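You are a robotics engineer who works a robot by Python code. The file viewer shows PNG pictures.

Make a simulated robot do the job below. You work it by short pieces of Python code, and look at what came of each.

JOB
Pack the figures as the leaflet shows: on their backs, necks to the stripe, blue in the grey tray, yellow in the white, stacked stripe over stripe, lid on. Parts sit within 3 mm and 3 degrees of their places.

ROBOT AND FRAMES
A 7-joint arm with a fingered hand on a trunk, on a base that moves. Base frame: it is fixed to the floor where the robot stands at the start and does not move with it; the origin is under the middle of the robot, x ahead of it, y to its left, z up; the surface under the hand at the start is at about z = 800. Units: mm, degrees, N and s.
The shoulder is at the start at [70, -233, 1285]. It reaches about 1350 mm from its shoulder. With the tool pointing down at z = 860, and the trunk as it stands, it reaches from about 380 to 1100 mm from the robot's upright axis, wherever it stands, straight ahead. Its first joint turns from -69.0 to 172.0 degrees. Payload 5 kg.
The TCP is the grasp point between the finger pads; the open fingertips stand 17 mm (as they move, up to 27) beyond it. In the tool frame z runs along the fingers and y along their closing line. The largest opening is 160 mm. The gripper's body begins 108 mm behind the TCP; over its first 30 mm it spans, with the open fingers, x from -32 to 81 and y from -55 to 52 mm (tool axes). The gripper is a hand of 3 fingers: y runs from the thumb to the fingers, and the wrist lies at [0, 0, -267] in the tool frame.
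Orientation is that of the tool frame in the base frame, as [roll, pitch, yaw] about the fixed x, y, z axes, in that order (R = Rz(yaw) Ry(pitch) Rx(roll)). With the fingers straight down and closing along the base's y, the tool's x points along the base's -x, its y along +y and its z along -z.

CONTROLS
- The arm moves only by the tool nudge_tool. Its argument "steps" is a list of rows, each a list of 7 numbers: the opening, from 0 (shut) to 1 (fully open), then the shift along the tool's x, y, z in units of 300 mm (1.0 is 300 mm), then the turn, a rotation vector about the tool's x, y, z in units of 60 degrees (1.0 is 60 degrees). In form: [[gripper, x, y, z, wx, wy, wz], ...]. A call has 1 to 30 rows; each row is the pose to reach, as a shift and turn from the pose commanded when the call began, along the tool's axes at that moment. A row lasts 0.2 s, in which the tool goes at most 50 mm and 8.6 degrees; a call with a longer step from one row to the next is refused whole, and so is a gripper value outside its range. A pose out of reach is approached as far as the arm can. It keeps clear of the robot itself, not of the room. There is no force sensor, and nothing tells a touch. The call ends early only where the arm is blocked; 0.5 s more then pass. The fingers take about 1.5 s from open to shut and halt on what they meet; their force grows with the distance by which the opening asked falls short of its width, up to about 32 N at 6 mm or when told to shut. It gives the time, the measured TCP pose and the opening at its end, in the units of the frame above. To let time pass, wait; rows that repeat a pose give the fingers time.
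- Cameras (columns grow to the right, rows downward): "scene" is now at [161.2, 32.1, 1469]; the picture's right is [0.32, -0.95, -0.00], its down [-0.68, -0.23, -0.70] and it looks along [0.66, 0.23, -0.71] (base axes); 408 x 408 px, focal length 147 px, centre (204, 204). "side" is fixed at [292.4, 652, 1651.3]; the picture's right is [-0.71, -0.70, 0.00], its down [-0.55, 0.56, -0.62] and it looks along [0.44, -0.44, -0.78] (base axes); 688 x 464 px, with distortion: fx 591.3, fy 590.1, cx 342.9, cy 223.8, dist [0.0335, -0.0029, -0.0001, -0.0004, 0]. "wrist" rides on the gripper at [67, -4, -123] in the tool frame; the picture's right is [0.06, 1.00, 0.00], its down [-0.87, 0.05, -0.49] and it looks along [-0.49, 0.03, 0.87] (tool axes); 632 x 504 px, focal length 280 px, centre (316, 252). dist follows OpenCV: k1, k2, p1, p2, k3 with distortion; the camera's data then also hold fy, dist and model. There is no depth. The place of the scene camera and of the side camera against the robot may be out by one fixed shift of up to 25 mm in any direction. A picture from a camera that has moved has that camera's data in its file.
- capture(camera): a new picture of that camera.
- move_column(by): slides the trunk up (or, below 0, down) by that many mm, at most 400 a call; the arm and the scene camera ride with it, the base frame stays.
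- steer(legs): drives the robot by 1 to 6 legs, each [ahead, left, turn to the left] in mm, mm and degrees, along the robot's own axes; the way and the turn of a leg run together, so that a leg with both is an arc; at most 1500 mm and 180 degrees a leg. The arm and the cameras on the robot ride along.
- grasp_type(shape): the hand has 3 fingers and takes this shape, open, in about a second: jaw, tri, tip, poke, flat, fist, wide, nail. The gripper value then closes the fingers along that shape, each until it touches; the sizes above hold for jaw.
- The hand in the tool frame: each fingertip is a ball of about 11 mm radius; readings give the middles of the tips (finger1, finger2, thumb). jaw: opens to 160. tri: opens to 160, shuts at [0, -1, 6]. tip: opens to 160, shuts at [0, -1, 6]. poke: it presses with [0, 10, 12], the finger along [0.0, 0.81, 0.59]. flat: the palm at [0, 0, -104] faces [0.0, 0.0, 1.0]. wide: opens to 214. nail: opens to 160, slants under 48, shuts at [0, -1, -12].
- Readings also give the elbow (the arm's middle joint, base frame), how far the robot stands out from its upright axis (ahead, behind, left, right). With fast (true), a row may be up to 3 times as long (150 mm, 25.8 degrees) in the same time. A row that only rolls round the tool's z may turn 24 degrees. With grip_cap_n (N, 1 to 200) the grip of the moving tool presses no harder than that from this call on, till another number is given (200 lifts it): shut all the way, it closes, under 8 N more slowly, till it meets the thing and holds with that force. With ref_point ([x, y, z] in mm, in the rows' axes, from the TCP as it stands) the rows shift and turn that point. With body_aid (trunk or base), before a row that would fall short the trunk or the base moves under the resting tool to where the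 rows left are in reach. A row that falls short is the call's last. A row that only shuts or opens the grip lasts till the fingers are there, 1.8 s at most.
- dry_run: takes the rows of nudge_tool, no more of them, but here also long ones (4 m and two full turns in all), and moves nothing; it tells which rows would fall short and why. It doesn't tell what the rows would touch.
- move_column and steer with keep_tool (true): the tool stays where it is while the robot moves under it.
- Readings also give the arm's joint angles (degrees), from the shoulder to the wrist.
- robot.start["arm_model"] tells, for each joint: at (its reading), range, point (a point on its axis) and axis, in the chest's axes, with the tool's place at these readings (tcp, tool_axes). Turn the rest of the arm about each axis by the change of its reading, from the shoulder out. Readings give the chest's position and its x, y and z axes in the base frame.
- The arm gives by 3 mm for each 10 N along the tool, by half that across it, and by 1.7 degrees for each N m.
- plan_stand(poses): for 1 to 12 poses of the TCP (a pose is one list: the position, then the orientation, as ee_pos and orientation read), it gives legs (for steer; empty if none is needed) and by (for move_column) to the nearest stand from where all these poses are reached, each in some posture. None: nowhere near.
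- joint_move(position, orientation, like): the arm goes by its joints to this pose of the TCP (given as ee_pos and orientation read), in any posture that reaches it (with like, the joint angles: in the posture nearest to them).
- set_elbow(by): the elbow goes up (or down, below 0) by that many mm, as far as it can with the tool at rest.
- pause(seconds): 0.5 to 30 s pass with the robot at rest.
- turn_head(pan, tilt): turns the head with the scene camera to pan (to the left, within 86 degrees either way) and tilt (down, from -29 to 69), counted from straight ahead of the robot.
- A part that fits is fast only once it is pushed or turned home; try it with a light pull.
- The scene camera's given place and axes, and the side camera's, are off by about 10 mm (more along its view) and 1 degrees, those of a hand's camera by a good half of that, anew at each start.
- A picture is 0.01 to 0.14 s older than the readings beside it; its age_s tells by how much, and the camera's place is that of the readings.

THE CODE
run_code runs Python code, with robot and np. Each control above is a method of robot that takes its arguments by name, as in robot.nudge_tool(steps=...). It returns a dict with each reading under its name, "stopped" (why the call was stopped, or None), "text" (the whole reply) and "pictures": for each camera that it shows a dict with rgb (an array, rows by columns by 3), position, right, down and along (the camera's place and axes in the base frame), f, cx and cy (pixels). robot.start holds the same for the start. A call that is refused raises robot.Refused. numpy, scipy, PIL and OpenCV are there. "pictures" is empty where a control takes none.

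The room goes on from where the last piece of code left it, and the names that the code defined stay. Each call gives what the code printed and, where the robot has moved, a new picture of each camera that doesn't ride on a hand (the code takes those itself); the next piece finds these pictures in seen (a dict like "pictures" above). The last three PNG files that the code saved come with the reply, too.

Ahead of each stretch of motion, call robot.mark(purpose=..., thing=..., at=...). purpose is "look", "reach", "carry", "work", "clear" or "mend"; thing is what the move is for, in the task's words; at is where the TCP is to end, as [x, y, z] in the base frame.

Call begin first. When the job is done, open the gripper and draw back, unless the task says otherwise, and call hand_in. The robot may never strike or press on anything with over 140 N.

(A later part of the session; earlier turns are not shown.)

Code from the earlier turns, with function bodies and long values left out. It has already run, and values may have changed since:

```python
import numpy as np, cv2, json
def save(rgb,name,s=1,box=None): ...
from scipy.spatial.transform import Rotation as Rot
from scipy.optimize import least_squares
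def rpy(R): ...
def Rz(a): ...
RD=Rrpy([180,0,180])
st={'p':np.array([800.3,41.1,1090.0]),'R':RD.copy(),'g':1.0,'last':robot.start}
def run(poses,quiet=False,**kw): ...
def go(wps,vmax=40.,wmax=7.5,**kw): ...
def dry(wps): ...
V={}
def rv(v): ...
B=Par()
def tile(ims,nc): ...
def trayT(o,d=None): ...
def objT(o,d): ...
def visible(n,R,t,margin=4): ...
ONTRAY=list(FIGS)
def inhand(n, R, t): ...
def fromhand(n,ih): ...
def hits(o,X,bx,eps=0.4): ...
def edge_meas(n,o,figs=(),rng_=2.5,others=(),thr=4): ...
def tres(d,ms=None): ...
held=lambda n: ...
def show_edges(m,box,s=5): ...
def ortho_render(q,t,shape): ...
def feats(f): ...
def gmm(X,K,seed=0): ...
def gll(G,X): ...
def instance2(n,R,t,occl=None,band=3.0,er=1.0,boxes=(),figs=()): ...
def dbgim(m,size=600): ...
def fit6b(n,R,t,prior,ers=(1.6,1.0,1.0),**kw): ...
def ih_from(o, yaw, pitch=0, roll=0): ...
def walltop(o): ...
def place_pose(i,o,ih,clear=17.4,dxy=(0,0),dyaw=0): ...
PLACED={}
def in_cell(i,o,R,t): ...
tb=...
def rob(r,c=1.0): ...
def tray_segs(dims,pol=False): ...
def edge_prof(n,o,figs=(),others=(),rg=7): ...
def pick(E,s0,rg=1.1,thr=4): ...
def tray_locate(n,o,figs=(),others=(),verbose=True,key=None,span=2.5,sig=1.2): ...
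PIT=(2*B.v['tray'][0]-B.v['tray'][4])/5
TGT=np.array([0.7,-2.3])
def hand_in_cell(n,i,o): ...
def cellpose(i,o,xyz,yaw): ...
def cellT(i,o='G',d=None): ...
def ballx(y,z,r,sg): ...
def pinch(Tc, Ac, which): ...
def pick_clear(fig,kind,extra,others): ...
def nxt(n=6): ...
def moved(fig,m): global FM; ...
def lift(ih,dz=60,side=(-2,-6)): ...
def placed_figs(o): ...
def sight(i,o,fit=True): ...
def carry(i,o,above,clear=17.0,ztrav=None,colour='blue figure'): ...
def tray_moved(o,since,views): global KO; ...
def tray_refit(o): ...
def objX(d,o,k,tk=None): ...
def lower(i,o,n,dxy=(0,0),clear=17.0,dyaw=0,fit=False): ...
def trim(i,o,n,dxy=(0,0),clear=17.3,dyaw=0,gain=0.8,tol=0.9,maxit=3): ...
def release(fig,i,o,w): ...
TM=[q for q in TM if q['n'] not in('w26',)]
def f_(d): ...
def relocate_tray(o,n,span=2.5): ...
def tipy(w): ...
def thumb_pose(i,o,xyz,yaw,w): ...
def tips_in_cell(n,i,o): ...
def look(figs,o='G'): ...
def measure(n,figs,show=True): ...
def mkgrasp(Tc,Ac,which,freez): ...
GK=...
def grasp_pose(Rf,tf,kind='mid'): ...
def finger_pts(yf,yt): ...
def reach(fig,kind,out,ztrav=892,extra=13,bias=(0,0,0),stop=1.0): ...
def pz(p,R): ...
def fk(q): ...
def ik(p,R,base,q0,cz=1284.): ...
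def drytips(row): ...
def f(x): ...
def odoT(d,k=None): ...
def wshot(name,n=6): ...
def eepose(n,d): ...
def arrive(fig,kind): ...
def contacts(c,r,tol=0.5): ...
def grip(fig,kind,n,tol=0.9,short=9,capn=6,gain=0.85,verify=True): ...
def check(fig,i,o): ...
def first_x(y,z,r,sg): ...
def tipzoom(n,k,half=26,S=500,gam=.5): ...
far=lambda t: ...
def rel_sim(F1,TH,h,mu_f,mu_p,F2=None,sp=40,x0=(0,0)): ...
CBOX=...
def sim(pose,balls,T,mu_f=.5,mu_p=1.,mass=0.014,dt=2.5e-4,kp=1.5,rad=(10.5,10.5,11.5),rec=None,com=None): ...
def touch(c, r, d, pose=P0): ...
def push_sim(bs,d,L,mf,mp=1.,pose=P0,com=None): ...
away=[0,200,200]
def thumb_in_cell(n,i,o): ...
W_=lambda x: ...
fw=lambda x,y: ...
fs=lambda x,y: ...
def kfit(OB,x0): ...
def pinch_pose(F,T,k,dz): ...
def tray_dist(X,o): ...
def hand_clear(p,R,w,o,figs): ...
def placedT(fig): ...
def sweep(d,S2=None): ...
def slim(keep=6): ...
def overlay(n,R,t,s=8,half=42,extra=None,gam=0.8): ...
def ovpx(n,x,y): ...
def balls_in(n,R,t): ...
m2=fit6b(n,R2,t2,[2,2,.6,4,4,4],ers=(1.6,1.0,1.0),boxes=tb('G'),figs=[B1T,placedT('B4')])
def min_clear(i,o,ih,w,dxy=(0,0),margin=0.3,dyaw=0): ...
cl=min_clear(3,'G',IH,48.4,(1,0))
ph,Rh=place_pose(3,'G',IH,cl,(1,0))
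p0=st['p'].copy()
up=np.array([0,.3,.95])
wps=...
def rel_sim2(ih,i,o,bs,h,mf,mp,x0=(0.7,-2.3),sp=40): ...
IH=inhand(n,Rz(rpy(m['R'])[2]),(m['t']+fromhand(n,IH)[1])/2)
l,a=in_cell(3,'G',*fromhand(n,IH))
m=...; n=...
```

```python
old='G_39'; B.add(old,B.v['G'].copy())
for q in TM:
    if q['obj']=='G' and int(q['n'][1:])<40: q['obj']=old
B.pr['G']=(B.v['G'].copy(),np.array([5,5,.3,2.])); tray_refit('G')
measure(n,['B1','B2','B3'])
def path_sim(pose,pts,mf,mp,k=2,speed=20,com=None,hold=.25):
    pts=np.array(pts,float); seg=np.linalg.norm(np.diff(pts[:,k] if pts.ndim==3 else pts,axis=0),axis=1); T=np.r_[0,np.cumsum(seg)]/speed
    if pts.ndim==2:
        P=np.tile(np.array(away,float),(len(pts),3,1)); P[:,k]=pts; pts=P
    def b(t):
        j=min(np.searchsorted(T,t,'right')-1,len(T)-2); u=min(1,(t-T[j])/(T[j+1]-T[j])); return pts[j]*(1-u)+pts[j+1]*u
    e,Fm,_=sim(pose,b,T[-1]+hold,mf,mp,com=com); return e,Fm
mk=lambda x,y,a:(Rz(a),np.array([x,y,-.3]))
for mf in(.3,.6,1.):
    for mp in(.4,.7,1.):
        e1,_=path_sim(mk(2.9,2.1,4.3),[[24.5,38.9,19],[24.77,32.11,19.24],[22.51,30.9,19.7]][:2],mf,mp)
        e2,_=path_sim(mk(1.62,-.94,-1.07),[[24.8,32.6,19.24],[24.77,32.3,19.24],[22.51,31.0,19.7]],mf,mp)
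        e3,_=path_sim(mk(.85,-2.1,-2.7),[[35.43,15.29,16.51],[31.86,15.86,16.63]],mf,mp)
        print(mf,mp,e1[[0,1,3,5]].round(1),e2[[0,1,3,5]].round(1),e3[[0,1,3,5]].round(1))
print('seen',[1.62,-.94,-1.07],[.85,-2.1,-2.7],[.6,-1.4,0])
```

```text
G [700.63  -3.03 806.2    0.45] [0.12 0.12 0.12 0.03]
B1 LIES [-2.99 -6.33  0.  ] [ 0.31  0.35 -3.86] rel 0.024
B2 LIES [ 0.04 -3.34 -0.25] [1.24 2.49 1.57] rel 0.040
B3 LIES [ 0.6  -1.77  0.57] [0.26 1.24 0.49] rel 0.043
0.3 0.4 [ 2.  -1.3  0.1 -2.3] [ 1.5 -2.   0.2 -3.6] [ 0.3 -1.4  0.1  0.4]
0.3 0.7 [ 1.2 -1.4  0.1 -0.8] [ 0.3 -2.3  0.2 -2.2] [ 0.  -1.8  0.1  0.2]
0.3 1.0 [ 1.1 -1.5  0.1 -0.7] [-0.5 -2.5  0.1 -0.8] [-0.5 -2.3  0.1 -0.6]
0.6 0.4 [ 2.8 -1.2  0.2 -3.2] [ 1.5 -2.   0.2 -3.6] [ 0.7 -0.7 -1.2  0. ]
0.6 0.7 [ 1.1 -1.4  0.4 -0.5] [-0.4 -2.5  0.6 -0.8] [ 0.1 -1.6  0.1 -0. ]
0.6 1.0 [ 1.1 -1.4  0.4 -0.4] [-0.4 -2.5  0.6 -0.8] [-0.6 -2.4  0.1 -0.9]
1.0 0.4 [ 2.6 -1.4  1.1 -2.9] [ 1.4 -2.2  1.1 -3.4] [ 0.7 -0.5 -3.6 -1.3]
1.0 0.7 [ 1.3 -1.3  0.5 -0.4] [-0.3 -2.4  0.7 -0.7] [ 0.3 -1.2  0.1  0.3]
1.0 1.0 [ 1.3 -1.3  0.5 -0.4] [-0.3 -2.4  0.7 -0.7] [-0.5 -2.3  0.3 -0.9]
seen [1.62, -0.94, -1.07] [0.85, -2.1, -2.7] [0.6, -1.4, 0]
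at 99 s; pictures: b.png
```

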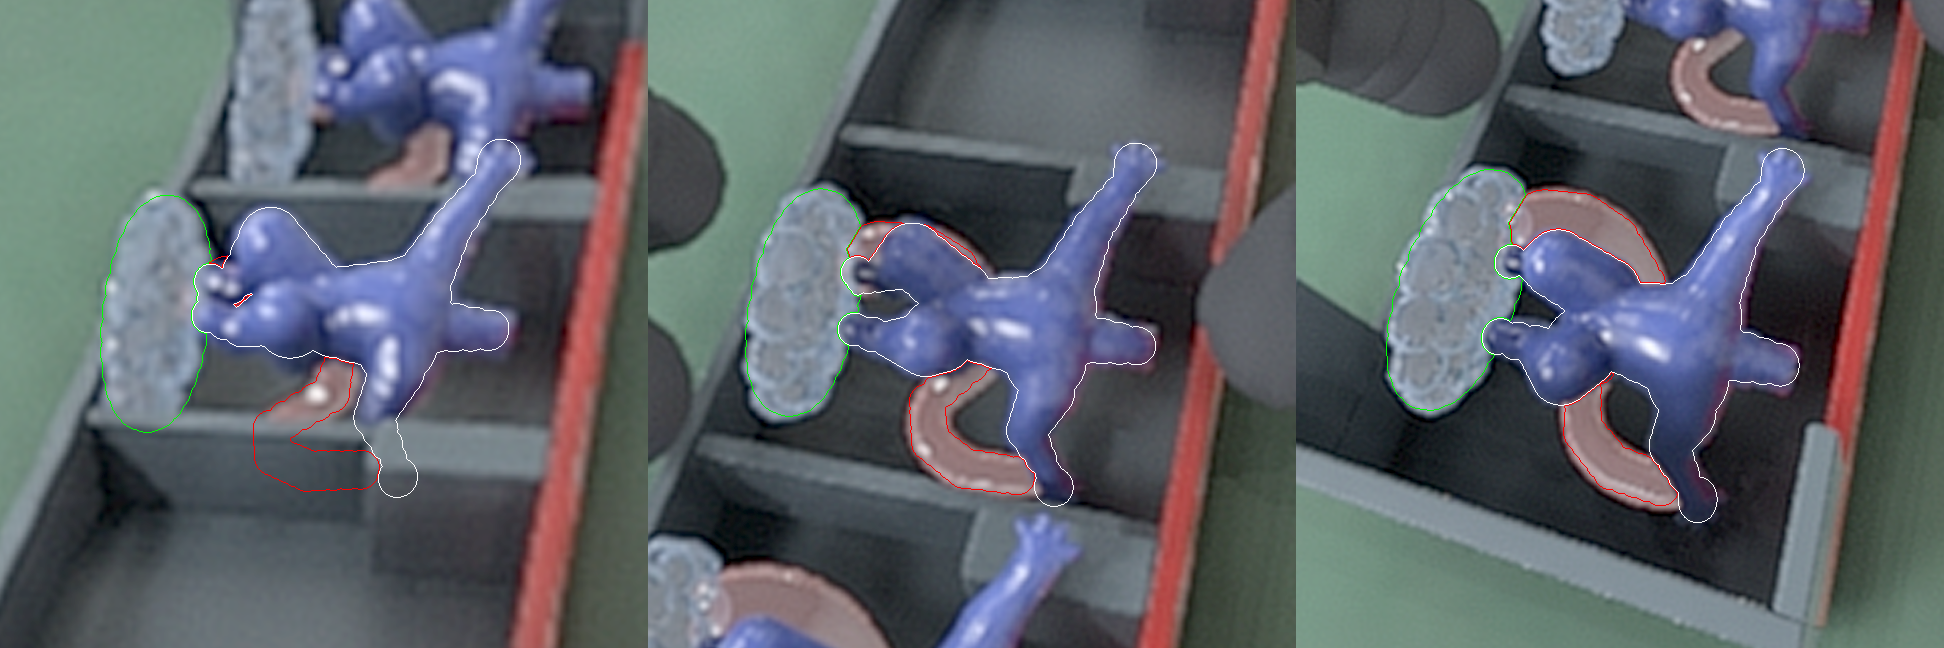

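```python
PB=mk(-2.6,-6.9,-3.9)
def one(pose,c,r,k,ang,L,mf,mp=.57):
    d=np.array([np.cos(np.radians(ang)),np.sin(np.radians(ang)),0]); s=touch(c,r,d,pose)
    if s is None: return None,None,None
    e,Fm=path_sim(pose,[s-d*.5,s+d*L,s+d*(L-4)],mf,mp,k=k,speed=25,hold=.3); return s.round(1),e[[0,1,3,5]].round(1),Fm[k].round(2)
print('knee')
for c,ang in(([-10,-28,16],80),([-13,-26,16],65),([-14,-25,16],90)):
    for mf in(.3,.55): print(ang,mf,one(PB,c,10.5,0,ang,5.5,mf))
print('corner')
for c,ang in(([-38,-20,12.5],30),([-38,-20,12.5],40),([-36,-23,12.5],35)):
    for mf in(.3,.55,1.): print(ang,mf,one(PB,c,10.5,0,ang,5.8,mf))
```

```text
knee
80 0.3 (array([ -9.6, -25.9,  16. ]), array([ 6.3, -1.7, -4. ,  8.9]), np.float64(1.27))
80 0.55 (array([ -9.6, -25.9,  16. ]), array([ 5.3, -3.8,  0.1,  9.4]), np.float64(1.18))
65 0.3 (array([-12.4, -24.7,  16. ]), array([ 5.6, -3. ,  0.1, -2.7]), np.float64(1.52))
65 0.55 (array([-12.4, -24.7,  16. ]), array([ 5.3, -3.8,  0.1,  3.8]), np.float64(1.26))
90 0.3 (array([-14. , -23.6,  16. ]), array([ 3.4, -4.2,  0.1, -4.6]), np.float64(1.69))
90 0.55 (array([-14. , -23.6,  16. ]), array([ 3. , -6.2,  0.1, -4.4]), np.float64(1.5))
corner
30 0.3 (array([-39.3, -20.7,  12.5]), array([ 7.7, -2.2, -3.4, 21.7]), np.float64(0.0))
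30 0.55 (array([-39.3, -20.7,  12.5]), array([ 3.9, -4.3,  0.1, 12.9]), np.float64(0.0))
30 1.0 (array([-39.3, -20.7,  12.5]), array([ 2.1, -3.5, -7.6, 18. ]), np.float64(0.0))
40 0.3 (array([-39.2, -21. ,  12.5]), array([ 7.7, -2.2, -3.4, 21.7]), np.float64(0.0))
40 0.55 (array([-39.2, -21. ,  12.5]), array([ 3.9, -4.3,  0.1, 12.9]), np.float64(0.0))
40 1.0 (array([-39.2, -21. ,  12.5]), array([ 2.1, -3.5, -7.6, 18. ]), np.float64(0.0))
35 0.3 (array([-37.3, -23.9,  12.5]), array([ 7.7, -2.2, -3.4, 21.7]), np.float64(0.0))
35 0.55 (array([-37.3, -23.9,  12.5]), array([ 3.9, -4.3,  0.1, 12.9]), np.float64(0.0))
35 1.0 (array([-37.3, -23.9,  12.5]), array([ 2.1, -3.4, -7.6, 18.1]), np.float64(0.47))
at 99 s; pictures: none, as the robot has not moved
```

```python
CBOX[2,:,0]-=1.8; CBOX[4,:,1]-=1.0
print('knee')
for c,ang in(([-10,-28,16],80),([-13,-26,16],65),([-14,-25,16],90)):
    for mf in(.3,.55): print(ang,mf,one(PB,c,10.5,0,ang,5.5,mf))
print('corner')
for c,ang in(([-38,-20,12.5],30),([-38,-20,12.5],40),([-36,-23,12.5],35),([-36,-23,12.5],45)):
    for mf in(.3,.55,1.): print(ang,mf,one(PB,c,10.5,0,ang,5.8,mf))
```

```text
knee
80 0.3 (array([ -9.6, -25.9,  16. ]), array([-3.4, -1.1,  0.1,  5.1]), np.float64(0.19))
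80 0.55 (array([ -9.6, -25.9,  16. ]), array([-2.5, -6.1, -2.6, -2.6]), np.float64(3.0))
65 0.3 (array([-12.4, -24.7,  16. ]), array([-2.6, -1.2,  0.1,  9.3]), np.float64(0.14))
65 0.55 (array([-12.4, -24.7,  16. ]), array([-2.4, -5.2, -5.5,  4.7]), np.float64(3.12))
90 0.3 (array([-14. , -23.6,  16. ]), array([-1.9, -3.8,  0.1,  3.4]), np.float64(0.18))
90 0.55 (array([-14. , -23.6,  16. ]), array([-2.5, -5.8, -3.4, -1.2]), np.float64(2.33))
corner
30 0.3 (array([-39.3, -20.7,  12.5]), array([ 2.5, -3.9,  0.1, -3.7]), np.float64(0.11))
30 0.55 (array([-39.3, -20.7,  12.5]), array([ 2.3, -4. ,  0.1, -3.5]), np.float64(0.18))
30 1.0 (array([-39.3, -20.7,  12.5]), array([ 1.5, -4.9,  0.1, -2.1]), np.float64(1.52))
40 0.3 (array([-39.2, -21. ,  12.5]), array([ 2.2, -4.1,  0.1, -5.7]), np.float64(0.11))
40 0.55 (array([-39.2, -21. ,  12.5]), array([ 2. , -4.1,  0.1, -5.3]), np.float64(0.21))
40 1.0 (array([-39.2, -21. ,  12.5]), array([ 0.7, -5.3,  0.1, -2.8]), np.float64(2.5))
35 0.3 (array([-37.3, -23.9,  12.5]), array([ 2.3, -3.7,  0.1, -4.2]), np.float64(0.11))
35 0.55 (array([-37.3, -23.9,  12.5]), array([ 2.1, -3.8,  0.1, -4. ]), np.float64(0.2))
35 1.0 (array([-37.3, -23.9,  12.5]), array([ 1.2, -4.7,  0.1, -2.6]), np.float64(1.52))
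45 0.3 (array([-37.1, -24.1,  12.5]), array([ 2. , -3.9,  0.1, -6.2]), np.float64(0.11))
45 0.55 (array([-37.1, -24.1,  12.5]), array([ 1.8, -3.9,  0.1, -5.7]), np.float64(0.22))
45 1.0 (array([-37.1, -24.1,  12.5]), array([ 0.4, -5.2,  0.1, -3.3]), np.float64(2.39))
at 99 s; pictures: none, as the robot has not moved
```

```python
def ball_pose(i,o,k,xyz,yaw,w,tilt=(0,0)):
    Rt,tt=trayT(o); R=Rt@rv([tilt[0],tilt[1],0])@Rz(yaw)@RD; yf,yt=tipy(w); b=np.array([[15,yf,6.2],[-15,yf,6.2],[0,-yt,4.6]])[k]
    return tt+Rt@(np.array(xyz,float)+[0,(2-i)*PIT,B.v['tray'][3]])-R@b,R
def balls_cell(n,i,o):
    Rt,tt=trayT(o); return np.array(balls_in(n,Rt,tt+Rt@[0,(2-i)*PIT,B.v['tray'][3]]))
FIGS=lambda o:{k:placedT(k) for k,v in PLACED.items() if v[0]==o}
for x in([-42.5,-22.5,13],[-34.3,-17.8,13],[-33,-17,12]): print(hand_clear(*ball_pose(1,'G',0,x,96,80),80,'G',FIGS('G')))
ps,Rs=ball_pose(1,'G',0,[-43,-23,13.3],96,80); p0=st['p'].copy()
robot.mark(purpose='mend',thing='blue figure',at=ps.round(1).tolist())
go([(p0+[0,1,12],None,68/160,10),(np.r_[ps[0]-4,ps[1]-25,p0[2]+16],Rs,81/160,35),(ps+[-4,-2,5],Rs,81/160,15),(ps,Rs,81/160,6)])
n=look(['B1','B2','B4']); print(balls_cell(n,1,'G'))
```

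```text
{'tray': [4.6, 6.4, 15.5], 'B4': [55.1, 29.3, 46.8], 'B1': [3.0, 5.1, 26.9], 'B2': [72.3, 102.0, 92.2], 'B3': [127.1, 157.0, 146.0]}
{'tray': [1.8, 2.6, 22.7], 'B4': [48.8, 21.8, 50.3], 'B1': [-5.1, -0.3, 34.0], 'B2': [75.6, 105.4, 99.7], 'B3': [130.9, 160.7, 152.6]}
{'tray': [0.5, 1.3, 23.5], 'B4': [47.6, 20.3, 50.5], 'B1': [-7.0, -1.4, 35.1], 'B2': [76.2, 106.0, 101.0], 'B3': [131.5, 161.1, 153.8]}
{'t': 100.7, 'ee_pos': [705.6, 50.4, 842.4], 'orientation': [179.9, 0.1, -83.6], 'width': 80.0, 'fingertips': [[14.6, 51.6, 6.2], [-15.0, 49.9, 5.6], [0.1, -52.1, 4.6]], 'joint angles': [105.9, 46.3, -123.2, 129.9, -66.6, -5.1, -16.4], 'stopped': None}
err [-0.35 -1.69 -1.55] [ 0.09  0.11 -0.05]
w64 edges 193/195 cross 121 med 0.13 e_w64 [ 0.17 -0.57  0.72 -0.01  0.01 -0.01] tcp [705.33  49.85 843.18]
B1 LIES [-2.26 -7.23 -0.34] [ 1.26  2.19 -1.97] rel 0.035
B2 LIES [ 0.42 -3.31 -0.09] [4.54 2.19 1.74] rel 0.049
B4 LIES [ 0.95 -1.65  0.03] [-1.05  2.21 -0.35] rel 0.033
tips [[-44.7, -24.9, 12.6], [-46.1, 4.7, 13.2], [56.9, 0.3, 14.1]]
[[-43.7 -25.2  12.6]
 [-46.8   4.6  12.6]
 [ 56.3   0.3  14.1]]
at 101 s; pictures: scene, side, b.png
```

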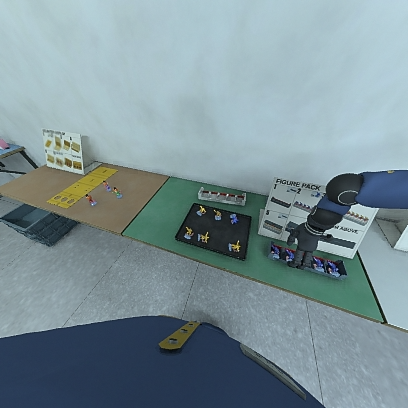

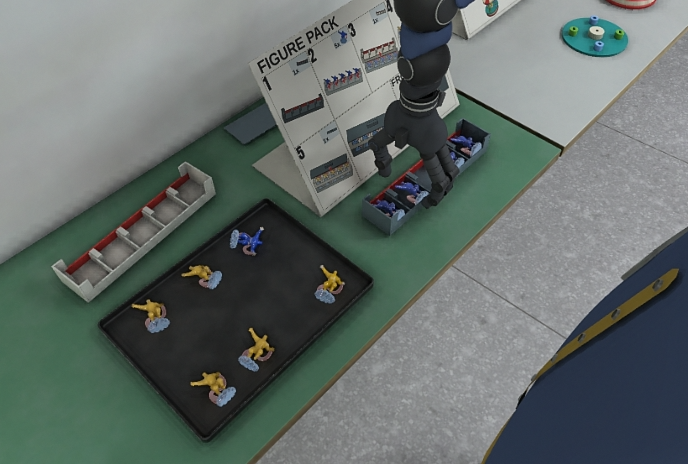

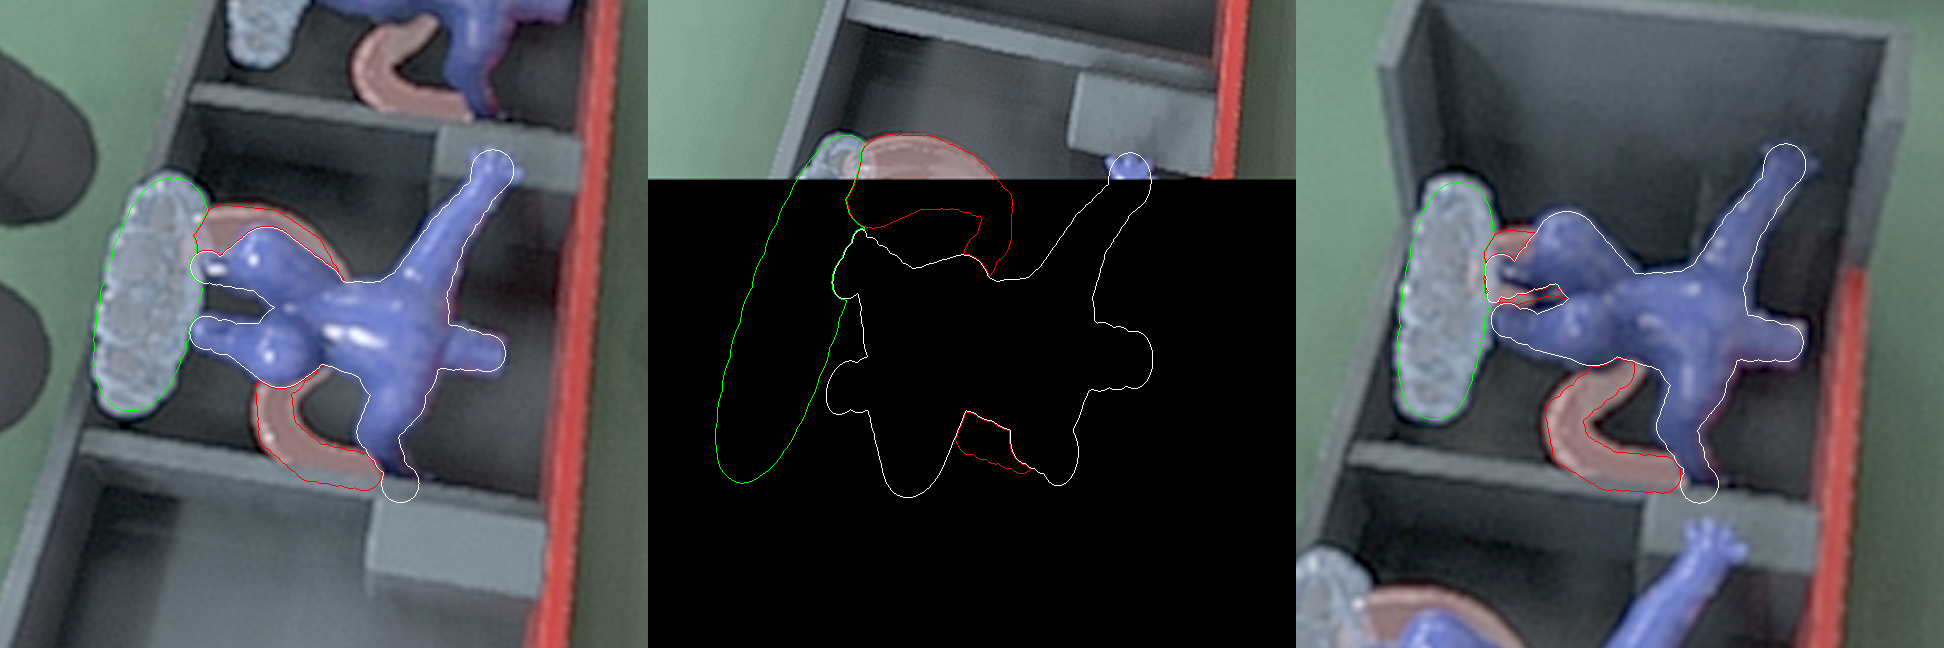

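```python
def measure(n,figs,show=True):
    ims=[]
    for fig in figs:
        o,i,l,yaw=PLACED[fig]; R0,t0=placedT(fig)
        if visible(n,R0,t0)<0.75: print(fig,'not in view'); continue
        PLACED.pop(fig)
        m=fit6b(n,R0,t0,[5,5,.3,3,3,10],ers=(2.0,1.6,1.0,1.0),boxes=tb(o),figs=placed_figs(o)); l,a=in_cell(i,o,m['R'],m['t']); y=a[2]-0.55*a[1]
        print(fig,'LIES',l,a,'yaw~%.1f'%y,'rel %.3f'%m['rel']); PLACED[fig]=(o,i,l,y); HIST.setdefault(fig,[]).append((n,l,a)); ims.append(overlay(n,m['R'],m['t'],s=12,half=45,gam=.65))
    if show and ims: save(tile(ims,min(3,len(ims))),'b.png')
HIST={}; PLACED['B2']=('G',3,np.array([.05,-3.35,-.3]),0.2)
Rt,tt=trayT('G'); d=Rt@np.array([9.1,6.5,.5]); p0=st['p'].copy()
run([(p0+d*u+[0,0,.5*(1-u)],st['R'],st['g']) for u in(.35,.6,.82,1.)])
PLACED['B1']=('G',1,np.array([1.5,-4.5,0]),-3.5)
n=look(['B1']); print(balls_cell(n,1,'G'))
```

```text
{'t': 101.9, 'ee_pos': [714.4, 57.4, 843.8], 'orientation': [-180.0, 0.1, -83.6], 'width': 79.8, 'fingertips': [[14.6, 51.6, 6.2], [-15.0, 49.9, 5.6], [0.1, -52.1, 4.6]], 'joint angles': [105.6, 45.2, -122.6, 128.7, -66.5, -4.6, -16.3], 'stopped': None}
err [-0.6  -1.26 -0.65] [ 0.1   0.01 -0.05]
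w65 edges 186/189 cross 124 med 0.12 e_w65 [ 0.77 -0.51  0.14  0.   -0.    0.01] tcp [714.54  57.85 843.76]
B1 LIES [ 2.92 -4.67 -0.15] [ 1.28  3.23 -1.43] yaw~-3.2 rel 0.039
tips [[-35.4, -17.0, 13.1], [-36.8, 12.6, 13.8], [66.2, 8.2, 14.7]]
[[-34.3 -17.3  13.1]
 [-37.4  12.6  13.2]
 [ 65.5   8.3  14.7]]
at 102 s; pictures: scene, side, b.png
```

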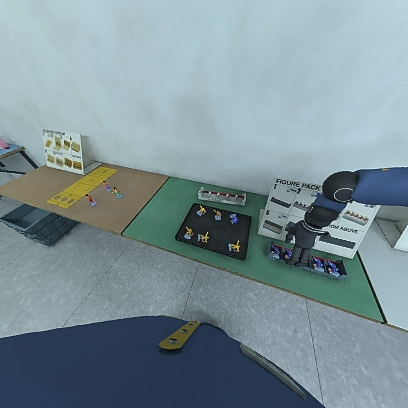

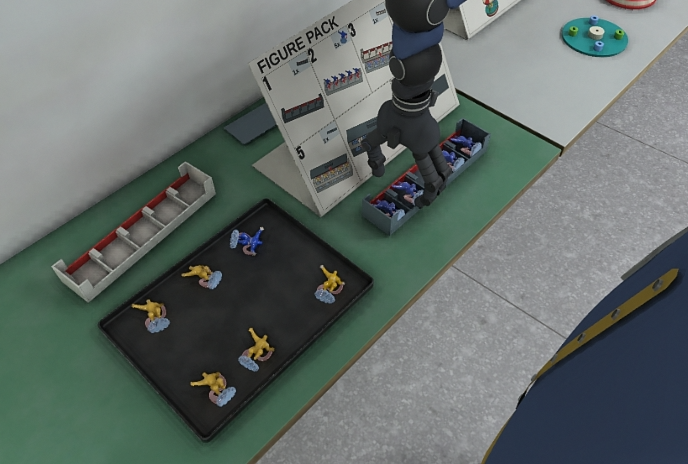

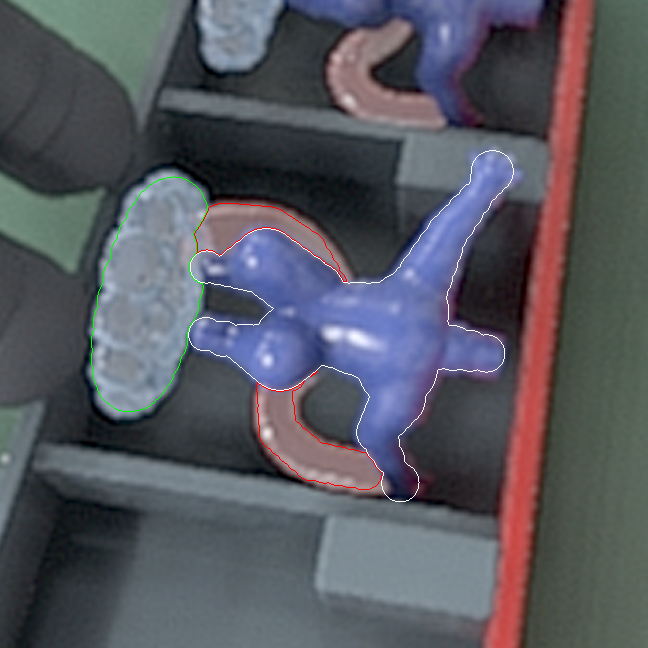

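```python
PB=mk(2.8,-4.6,-3.0)
for y,ang in((13,170),(13,155),(10,170),(10,155),(8,160)):
    for mf,mp in((.3,.57),(.55,.57),(.55,.7)): print(y,ang,mf,mp,one(PB,[37,y-(37-34)*np.tan(np.radians(180-ang)),16.5],11.5,2,ang,3.5,mf,mp))
```

```text
13 170 0.3 0.57 (array([36. , 12.6, 16.5]), array([ 1.7, -3.8,  0.1,  1.8]), np.float64(0.09))
13 170 0.55 0.57 (array([36. , 12.6, 16.5]), array([ 2.2, -3. ,  0.1,  1.9]), np.float64(0.09))
13 170 0.55 0.7 (array([36. , 12.6, 16.5]), array([ 1.7, -3.6,  0.1,  1.5]), np.float64(0.1))
13 155 0.3 0.57 (array([35.8, 12.1, 16.5]), array([ 1.8, -3.8,  0.1,  1.9]), np.float64(0.08))
13 155 0.55 0.57 (array([35.8, 12.1, 16.5]), array([ 2.4, -2.8,  0.1,  2.1]), np.float64(0.09))
13 155 0.55 0.7 (array([35.8, 12.1, 16.5]), array([ 1.7, -3.5,  0.1,  1.5]), np.float64(0.09))
10 170 0.3 0.57 (array([34.9,  9.8, 16.5]), array([ 2.4, -3.3,  0.1,  1.4]), np.float64(0.07))
10 170 0.55 0.57 (array([34.9,  9.8, 16.5]), array([ 2.8, -4. ,  0.1, -1.1]), np.float64(0.07))
10 170 0.55 0.7 (array([34.9,  9.8, 16.5]), array([ 2.7, -3.3,  0.1,  0.4]), np.float64(0.07))
10 155 0.3 0.57 (array([34.8,  9.6, 16.5]), array([ 2.3, -3.2,  0.1,  1.8]), np.float64(0.08))
10 155 0.55 0.57 (array([34.8,  9.6, 16.5]), array([ 2.8, -3.9,  0.1, -0.9]), np.float64(0.08))
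10 155 0.55 0.7 (array([34.8,  9.6, 16.5]), array([ 2.7, -3. ,  0.1,  1.1]), np.float64(0.08))
8 160 0.3 0.57 (array([33.7,  8.1, 16.5]), array([ 2.6, -3.2,  0.1,  1.1]), np.float64(0.07))
8 160 0.55 0.57 (array([33.7,  8.1, 16.5]), array([ 2.8, -4.5,  0.1, -2.3]), np.float64(0.07))
8 160 0.55 0.7 (array([33.7,  8.1, 16.5]), array([ 2.8, -4.1,  0.1, -1.5]), np.float64(0.07))
at 102 s; pictures: none, as the robot has not moved
```

```python
for y,ang,L in((-1,170,2.5),(1,165,2.5),(3,175,2.5),(3,150,3),(5,180,3),(15,175,3.2),(17,170,3.4),(17,150,3.6)):
    for mf,mp in((.3,.57),(.55,.57),(.45,.7)): print(y,ang,mf,mp,one(PB,[37,y-(37-(28 if y<8 else 36))*np.tan(np.radians(180-ang)),16.5],11.5,2,ang,L,mf,mp))
```

```text
-1 170 0.3 0.57 (array([24.7, -0.4, 16.5]), array([ 0.8, -4.3,  0.1, -1.6]), np.float64(0.11))
-1 170 0.55 0.57 (array([24.7, -0.4, 16.5]), array([ 0.8, -4.6,  0.1, -2.6]), np.float64(0.18))
-1 170 0.45 0.7 (array([24.7, -0.4, 16.5]), array([ 0.8, -4.5,  0.1, -2.1]), np.float64(0.14))
1 165 0.3 0.57 (array([26.4,  1.4, 16.5]), array([ 2.7, -4.8,  0.1, -2.6]), np.float64(0.1))
1 165 0.55 0.57 (array([26.4,  1.4, 16.5]), array([ 2.7, -4.8,  0.1, -3.1]), np.float64(0.17))
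1 165 0.45 0.7 (array([26.4,  1.4, 16.5]), array([ 2.7, -4.8,  0.1, -2.8]), np.float64(0.13))
3 175 0.3 0.57 (array([28.2,  3. , 16.5]), array([ 2.8, -4.8,  0.1, -2.8]), np.float64(0.04))
3 175 0.55 0.57 (array([28.2,  3. , 16.5]), array([ 2.8, -4.7,  0.1, -2.9]), np.float64(0.05))
3 175 0.45 0.7 (array([28.2,  3. , 16.5]), array([ 2.8, -4.8,  0.1, -2.9]), np.float64(0.05))
3 150 0.3 0.57 (array([28.1,  2.9, 16.5]), array([ 2.8, -4.8,  0.1, -2.5]), np.float64(0.05))
3 150 0.55 0.57 (array([28.1,  2.9, 16.5]), array([ 2.8, -4.7,  0.1, -2.8]), np.float64(0.09))
3 150 0.45 0.7 (array([28.1,  2.9, 16.5]), array([ 2.8, -4.8,  0.1, -2.8]), np.float64(0.05))
5 180 0.3 0.57 (array([30.5,  5. , 16.5]), array([ 2.8, -4.6,  0.1, -2.3]), np.float64(0.19))
5 180 0.55 0.57 (array([30.5,  5. , 16.5]), array([ 2.8, -4.6,  0.1, -2.6]), np.float64(0.19))
5 180 0.45 0.7 (array([30.5,  5. , 16.5]), array([ 2.8, -4.6,  0.1, -2.5]), np.float64(0.2))
15 175 0.3 0.57 (array([36.4, 15. , 16.5]), array([ 1.5, -4.3,  0.1,  1.4]), np.float64(0.09))
15 175 0.55 0.57 (array([36.4, 15. , 16.5]), array([ 1.5, -4. ,  0.1,  1.2]), np.float64(0.12))
15 175 0.45 0.7 (array([36.4, 15. , 16.5]), array([ 0.5, -5.3,  0.1, -0.4]), np.float64(0.1))
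17 170 0.3 0.57 (array([36.5, 16.9, 16.5]), array([ 0.6, -5.2,  0.1,  0.2]), np.float64(0.09))
17 170 0.55 0.57 (array([36.5, 16.9, 16.5]), array([ 0.6, -5.1,  0.1, -0. ]), np.float64(0.12))
17 170 0.45 0.7 (array([36.5, 16.9, 16.5]), array([ 0.6, -5.1,  0.1,  0. ]), np.float64(0.1))
17 150 0.3 0.57 (array([36.5, 16.7, 16.5]), array([ 1.3, -4.4,  0.1,  1.4]), np.float64(0.08))
17 150 0.55 0.57 (array([36.5, 16.7, 16.5]), array([ 1.2, -4.3,  0.1,  1.1]), np.float64(0.1))
17 150 0.45 0.7 (array([36.5, 16.7, 16.5]), array([ 1.3, -4.4,  0.1,  1.2]), np.float64(0.08))
at 102 s; pictures: none, as the robot has not moved
```

```python
tc=balls_cell(n,1,'G')[2]; p0=st['p'].copy(); W_=lambda x:p0+Rt@(np.array(x,float)-tc)
robot.mark(purpose='mend',thing='blue figure',at=W_([33,12.6,16.5]).round(1).tolist())
go([(W_([60,8.3,16]),None,None,6),(W_([41,10,16.5]),None,None,14),(W_([34.6,12,16.5]),None,None,3.5)])
n=look(['B1']); print(balls_cell(n,1,'G'))
```

```text
{'t': 103.4, 'ee_pos': [682.5, 61.5, 844.6], 'orientation': [-180.0, 0.1, -83.6], 'width': 79.8, 'fingertips': [[14.6, 51.6, 6.2], [-15.0, 49.9, 5.6], [0.1, -52.1, 4.6]], 'joint angles': [106.1, 45.4, -123.2, 132.6, -66.6, -6.0, -13.0], 'stopped': None}
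err [-1.57 -0.62 -1.65] [ 0.1   0.01 -0.05]
w66 edges 177/179 cross 105 med 0.11 e_w66 [ 0.59 -0.37 -0.01 -0.   -0.    0.01] tcp [684.14  61.51 844.62]
B1 LIES [ 2.48 -4.48 -0.5 ] [ 0.09  0.47 -2.19] yaw~-2.4 rel 0.034
tips [[-65.8, -13.1, 13.9], [-67.2, 16.6, 14.6], [35.9, 12.1, 15.6]]
[[-64.7 -13.3  13.9]
 [-67.8  16.5  14. ]
 [ 35.1  12.1  15.6]]
at 103 s; pictures: scene, side, b.png
```

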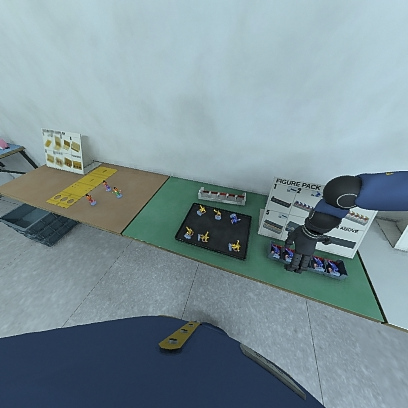

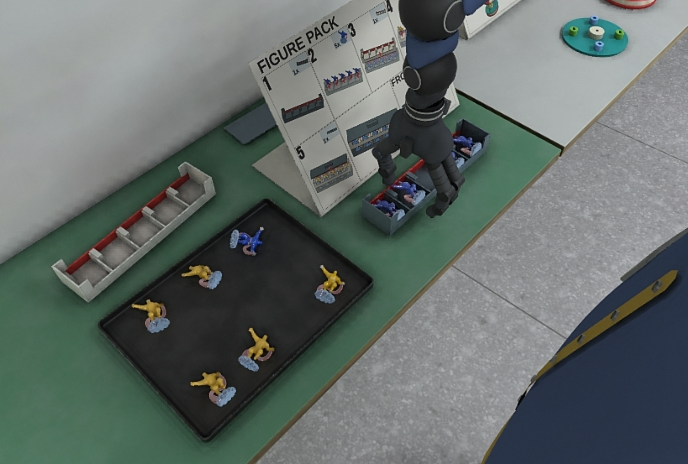

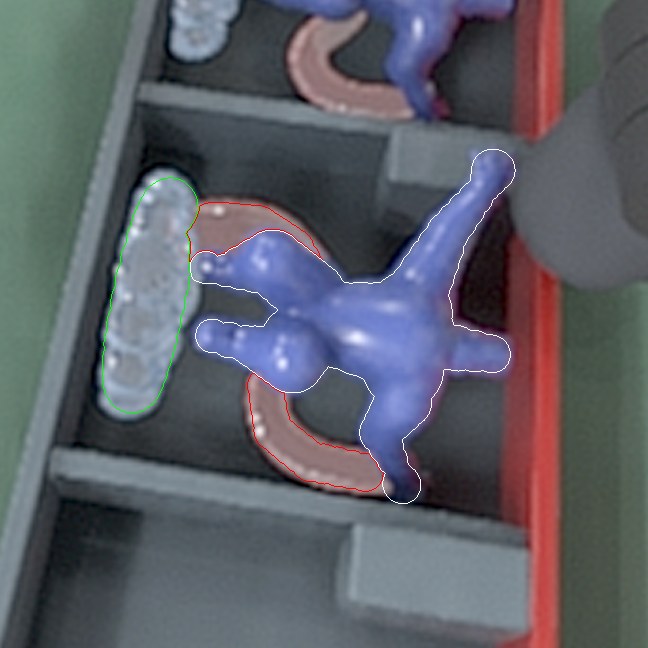

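```python
p0=st['p'].copy(); run([(p0+[-1.3,.3,.5],st['R'],st['g']),(p0+[-2.4,.6,.7],st['R'],st['g'])])
n=look(['B1']); print(balls_cell(n,1,'G'))
```

```text
{'t': 104.0, 'ee_pos': [682.0, 62.1, 845.6], 'orientation': [-180.0, 0.1, -83.6], 'width': 79.8, 'fingertips': [[14.6, 51.6, 6.2], [-15.0, 49.9, 5.6], [0.1, -52.1, 4.6]], 'joint angles': [106.2, 45.4, -123.1, 132.9, -66.6, -6.0, -12.8], 'stopped': None}
err [ 0.33 -0.62 -1.35] [ 0.1   0.01 -0.05]
w67 edges 175/177 cross 104 med 0.10 e_w67 [ 0.47 -0.68  0.01 -0.   -0.   -0.  ] tcp [682.37  61.59 845.69]
B1 LIES [ 2.37 -3.99 -0.64] [-0.15  0.27 -0.99] yaw~-1.1 rel 0.036
tips [[-67.6, -12.9, 15.0], [-68.9, 16.7, 15.7], [34.1, 12.2, 16.7]]
[[-66.4 -13.2  15. ]
 [-69.5  16.6  15.1]
 [ 33.4  12.2  16.7]]
at 104 s; pictures: scene, side, b.png
```

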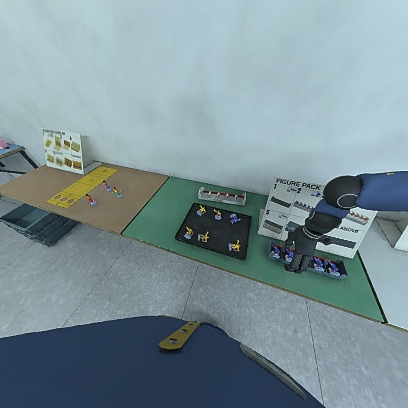

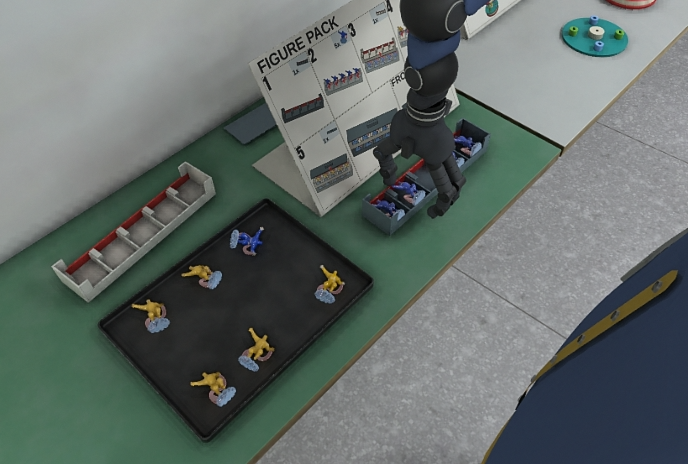

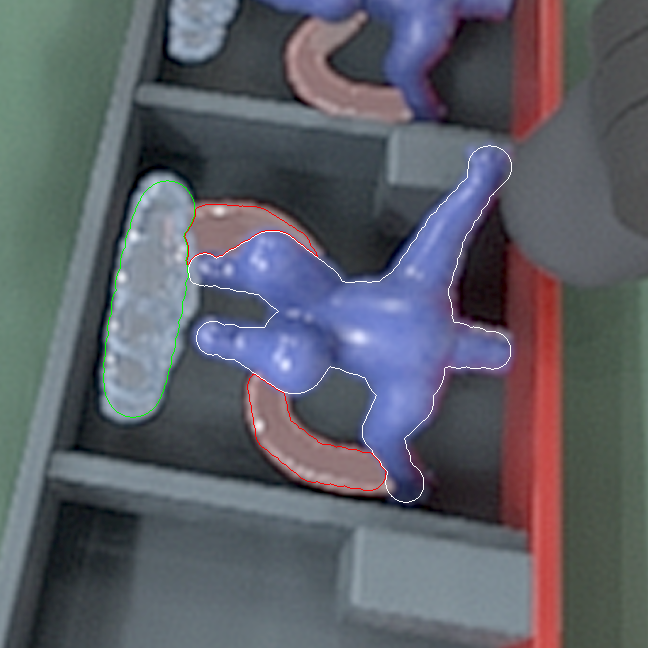

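```python
run([(st['p']+[-1.3,.6,0],st['R'],st['g'])])
n=look(['B1']); print(balls_cell(n,1,'G'))
```

```text
{'t': 104.5, 'ee_pos': [682.0, 63.7, 845.1], 'orientation': [-180.0, 0.1, -83.6], 'width': 79.9, 'fingertips': [[14.6, 51.6, 6.2], [-15.0, 49.9, 5.6], [0.1, -52.1, 4.6]], 'joint angles': [106.1, 45.4, -123.1, 133.0, -66.7, -6.1, -12.6], 'stopped': None}
err [ 1.63  0.38 -1.85] [ 0.1   0.01 -0.05]
w68 edges 172/174 cross 101 med 0.12 e_w68 [-0.58 -0.91 -0.07 -0.01  0.01 -0.02] tcp [680.99  61.97 845.36]
B1 LIES [ 2.13 -3.38 -0.72] [-0.25 -0.01  1.14] yaw~1.1 rel 0.035
tips [[-68.9, -12.6, 14.7], [-70.3, 17.0, 15.4], [32.7, 12.6, 16.3]]
[[-67.9 -12.9  14.7]
 [-71.   17.   14.8]
 [ 32.   12.6  16.3]]
at 105 s; pictures: scene, side, b.png
```

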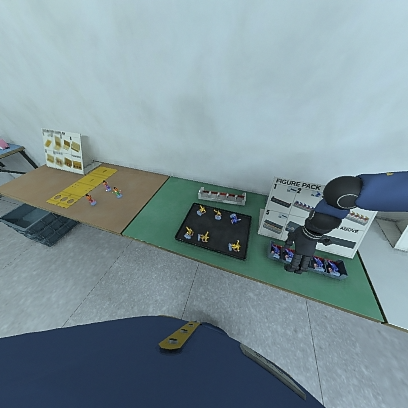

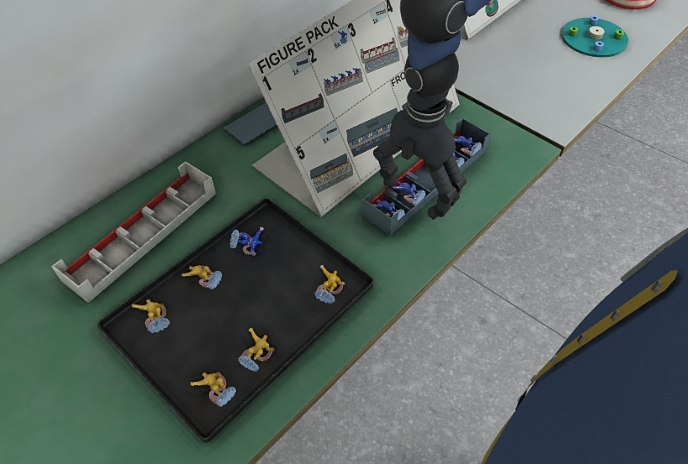

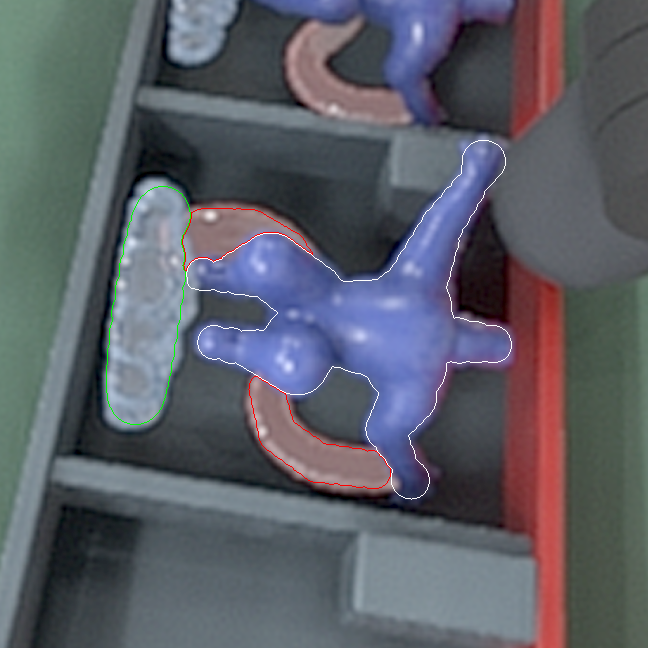

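```python
print(TGT)
for k in ['w0','w1']:
    save((255*(V[k]['sh']/255.)**.8).astype(np.uint8)[::-1,::-1],k+'.png',2)
```

```text
[ 0.7 -2.3]
at 105 s; pictures: w0.png, w1.png
```

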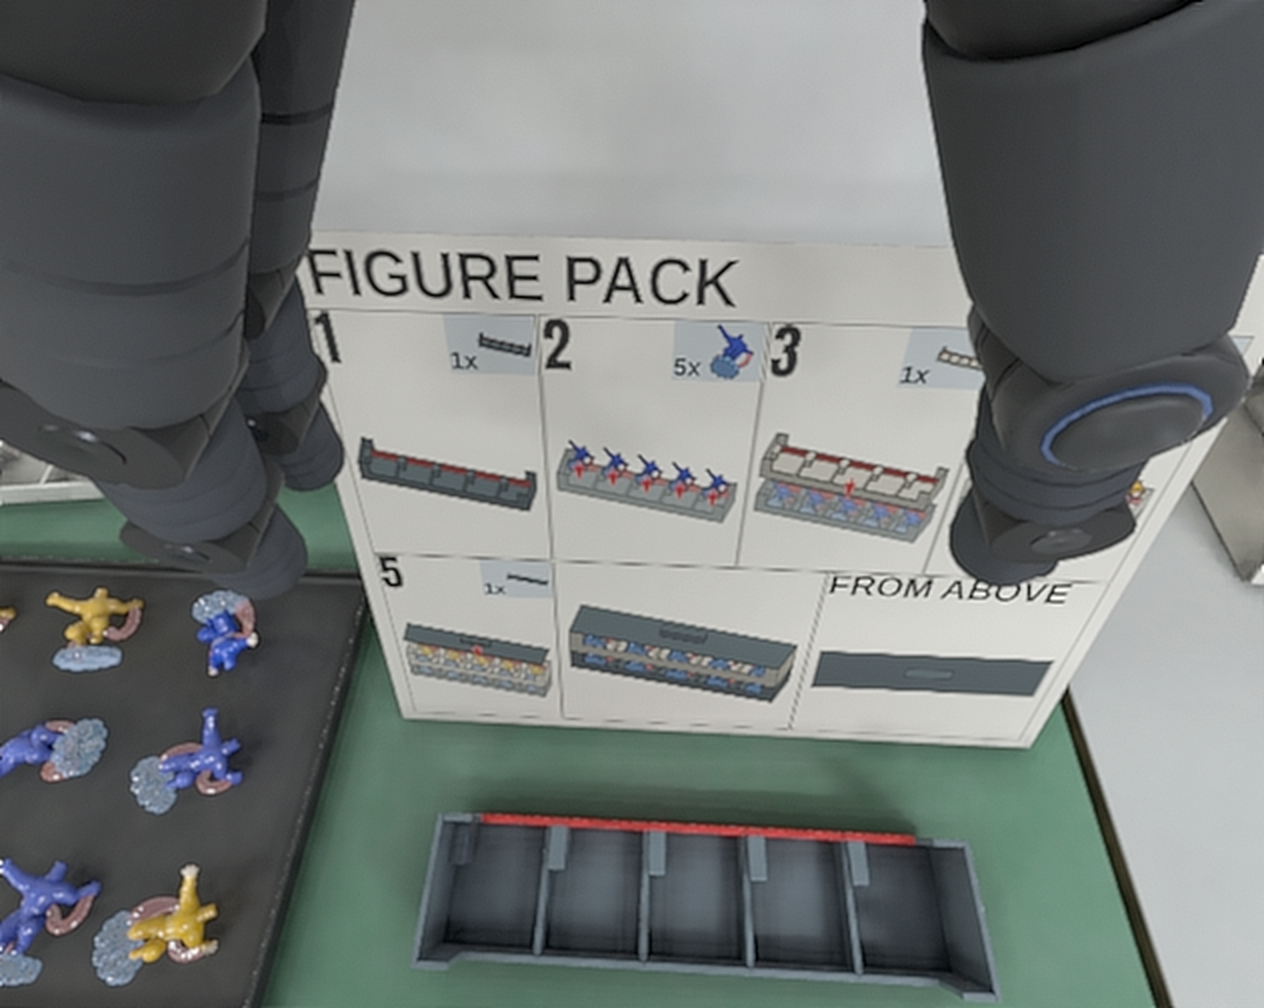

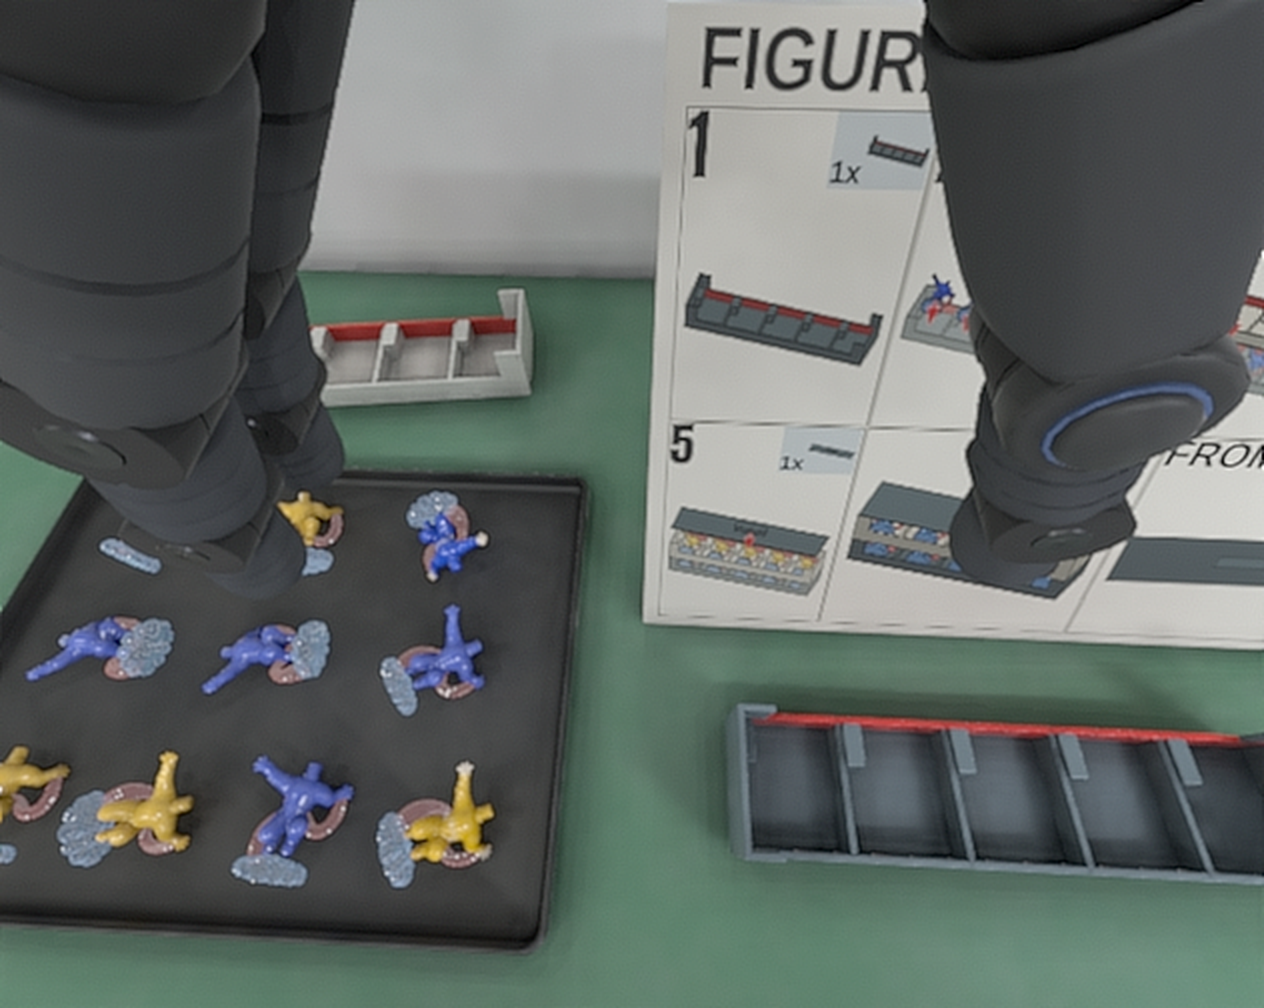

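```python
TGT[:]=[1.0,-2.5]
def addGK(name,F,T,k,dz):
    p,R,w=pinch_pose(F,T,k,dz); M=R@RD.T
    def f(x): return np.degrees(Rot.from_matrix(rv([x[0],x[1],0])@Rz(x[2]-90)@M.T).as_rotvec())
    x=least_squares(f,[0,0,180]).x; GK[name]=(p.round(2).tolist(),round(x[2],2),round(w,1),(round(x[0],2),round(x[1],2))); print(name,GK[name])
addGK('axL',[-38.5,.3,11.5],[36.7,0,1.2],1,-2.5)
addGK('axR',[-38.5,1.0,11.5],[36.7,0,1.2],0,-2.5)
for fig in ONTRAY:
    print(fig,[pick_clear(fig,k,10,[f for f in ONTRAY if f!=fig]) for k in('axL','axR')])
def ih_of(kind):
    p,R=grasp_pose(np.eye(3),np.zeros(3),kind); return R.T,R.T@(-p)
for i in(0,2,4):
    for k in('axL','axR'):
        cl=min_clear(i,'G',ih_of(k),49,(0.5,0)); ph,Rh=place_pose(i,'G',ih_of(k),cl or 22,(.5,0)); print(i,k,cl,hand_clear(ph,Rh,49,'G',{f:T for f,T in FIGS('G').items() if PLACED[f][1]!=i}))
```

```text
axL ([0.89, -7.58, 11.11], np.float64(190.99), np.float64(52.3), (np.float64(3.15), np.float64(8.99)))
axR ([1.02, 8.2, 11.11], np.float64(168.02), np.float64(52.3), (np.float64(-2.99), np.float64(9.04)))
B5 ['axL: rim 6.4 own 4.2', 'axR: rim -2.1 own 4.2']
Y1 ['axL: rim 0.1 own 4.2', 'axR: rim -1.2 own 4.2']
Y2 ['axL: rim -2.1 own 4.2', 'axR: Y1 12.7 own 4.2']
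Y3 ['axL: rim -2.1 own 4.2', 'axR: rim -1.0 own 4.2']
Y4 ['axL: rim -0.5 own 4.2', 'axR: rim 0.0 own 4.2']
Y5 ['axL: rim -2.8 own 4.2', 'axR: rim -3.3 own 4.2']
0 axL 21.75 {'tray': [4.3, 2.5, 0.4], 'B3': [172.0, 201.7, 194.0], 'B2': [118.6, 148.2, 138.2], 'B1': [10.6, 38.2, 24.5]}
0 axR None {'tray': [1.6, -11.7, 0.6], 'B3': [202.6, 229.6, 194.5], 'B2': [148.7, 174.8, 138.8], 'B1': [38.3, 64.1, 25.2]}
2 axL 21.75 {'tray': [4.3, 7.6, 0.4], 'B3': [61.3, 90.9, 79.2], 'B2': [9.8, 37.4, 25.5], 'B4': [119.3, 91.3, 90.4], 'B1': [60.4, 34.8, 36.5]}
2 axR 21.75 {'tray': [7.5, 4.3, 0.4], 'B3': [91.0, 118.3, 79.9], 'B2': [37.4, 63.5, 26.1], 'B4': [91.2, 61.7, 89.7], 'B1': [34.7, 7.6, 35.9]}
4 axL None {'tray': [-10.1, -1.9, -2.9], 'B2': [60.7, 34.7, 37.3], 'B4': [234.3, 205.5, 203.5], 'B1': [174.4, 146.0, 145.0]}
4 axR None {'tray': [-1.2, 4.5, -2.3], 'B2': [34.6, 7.5, 36.8], 'B4': [203.0, 173.4, 202.9], 'B1': [145.0, 115.4, 144.3]}
at 105 s; pictures: none, as the robot has not moved
```

```python
slim()
n=reach('B5','axL',[(3,-1,1,4),(4,-1,42,25)],ztrav=895,extra=11,bias=(0,0,.8),stop=0.3)
print(balls_in(n,*objT('B5',B.v)))
```

```text
{'t': 110.3, 'ee_pos': [823.2, 336.4, 831.4], 'orientation': [171.8, 4.4, 132.6], 'width': 64.5, 'fingertips': [[15.0, 42.5, 5.8], [-15.4, 42.9, 6.1], [0.1, -43.6, 4.8]], 'joint angles': [96.3, 17.8, -109.9, 110.8, -69.4, -10.0, 139.5], 'stopped': None}
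err [-0.18 -0.11 -0.43] [0.26 0.3  0.09]
w69 ['Y5'] e [-0.15 -0.57  0.27  0.    0.03 -0.01]
t [827.69 330.83 820.01] rpy [   0.14    1.05 -147.3 ] sd [0.14 0.09 0.24 0.38 0.37 0.24] rel 0.248 [ 828.14  330.55 -148.14]
TCP in fig (array([ 0.92, -7.38, 12.59]), array([  8.12,  -4.37, 100.73])) want ([0.89, -7.58, 11.11], np.float64(190.99), np.float64(52.3), (np.float64(3.15), np.float64(8.99)))
[[-38.8, -30.1, 11.4], [-44.4, -0.7, 13.6], [42.7, 1.4, 1.9]]
at 110 s; pictures: scene, side, a.png
```

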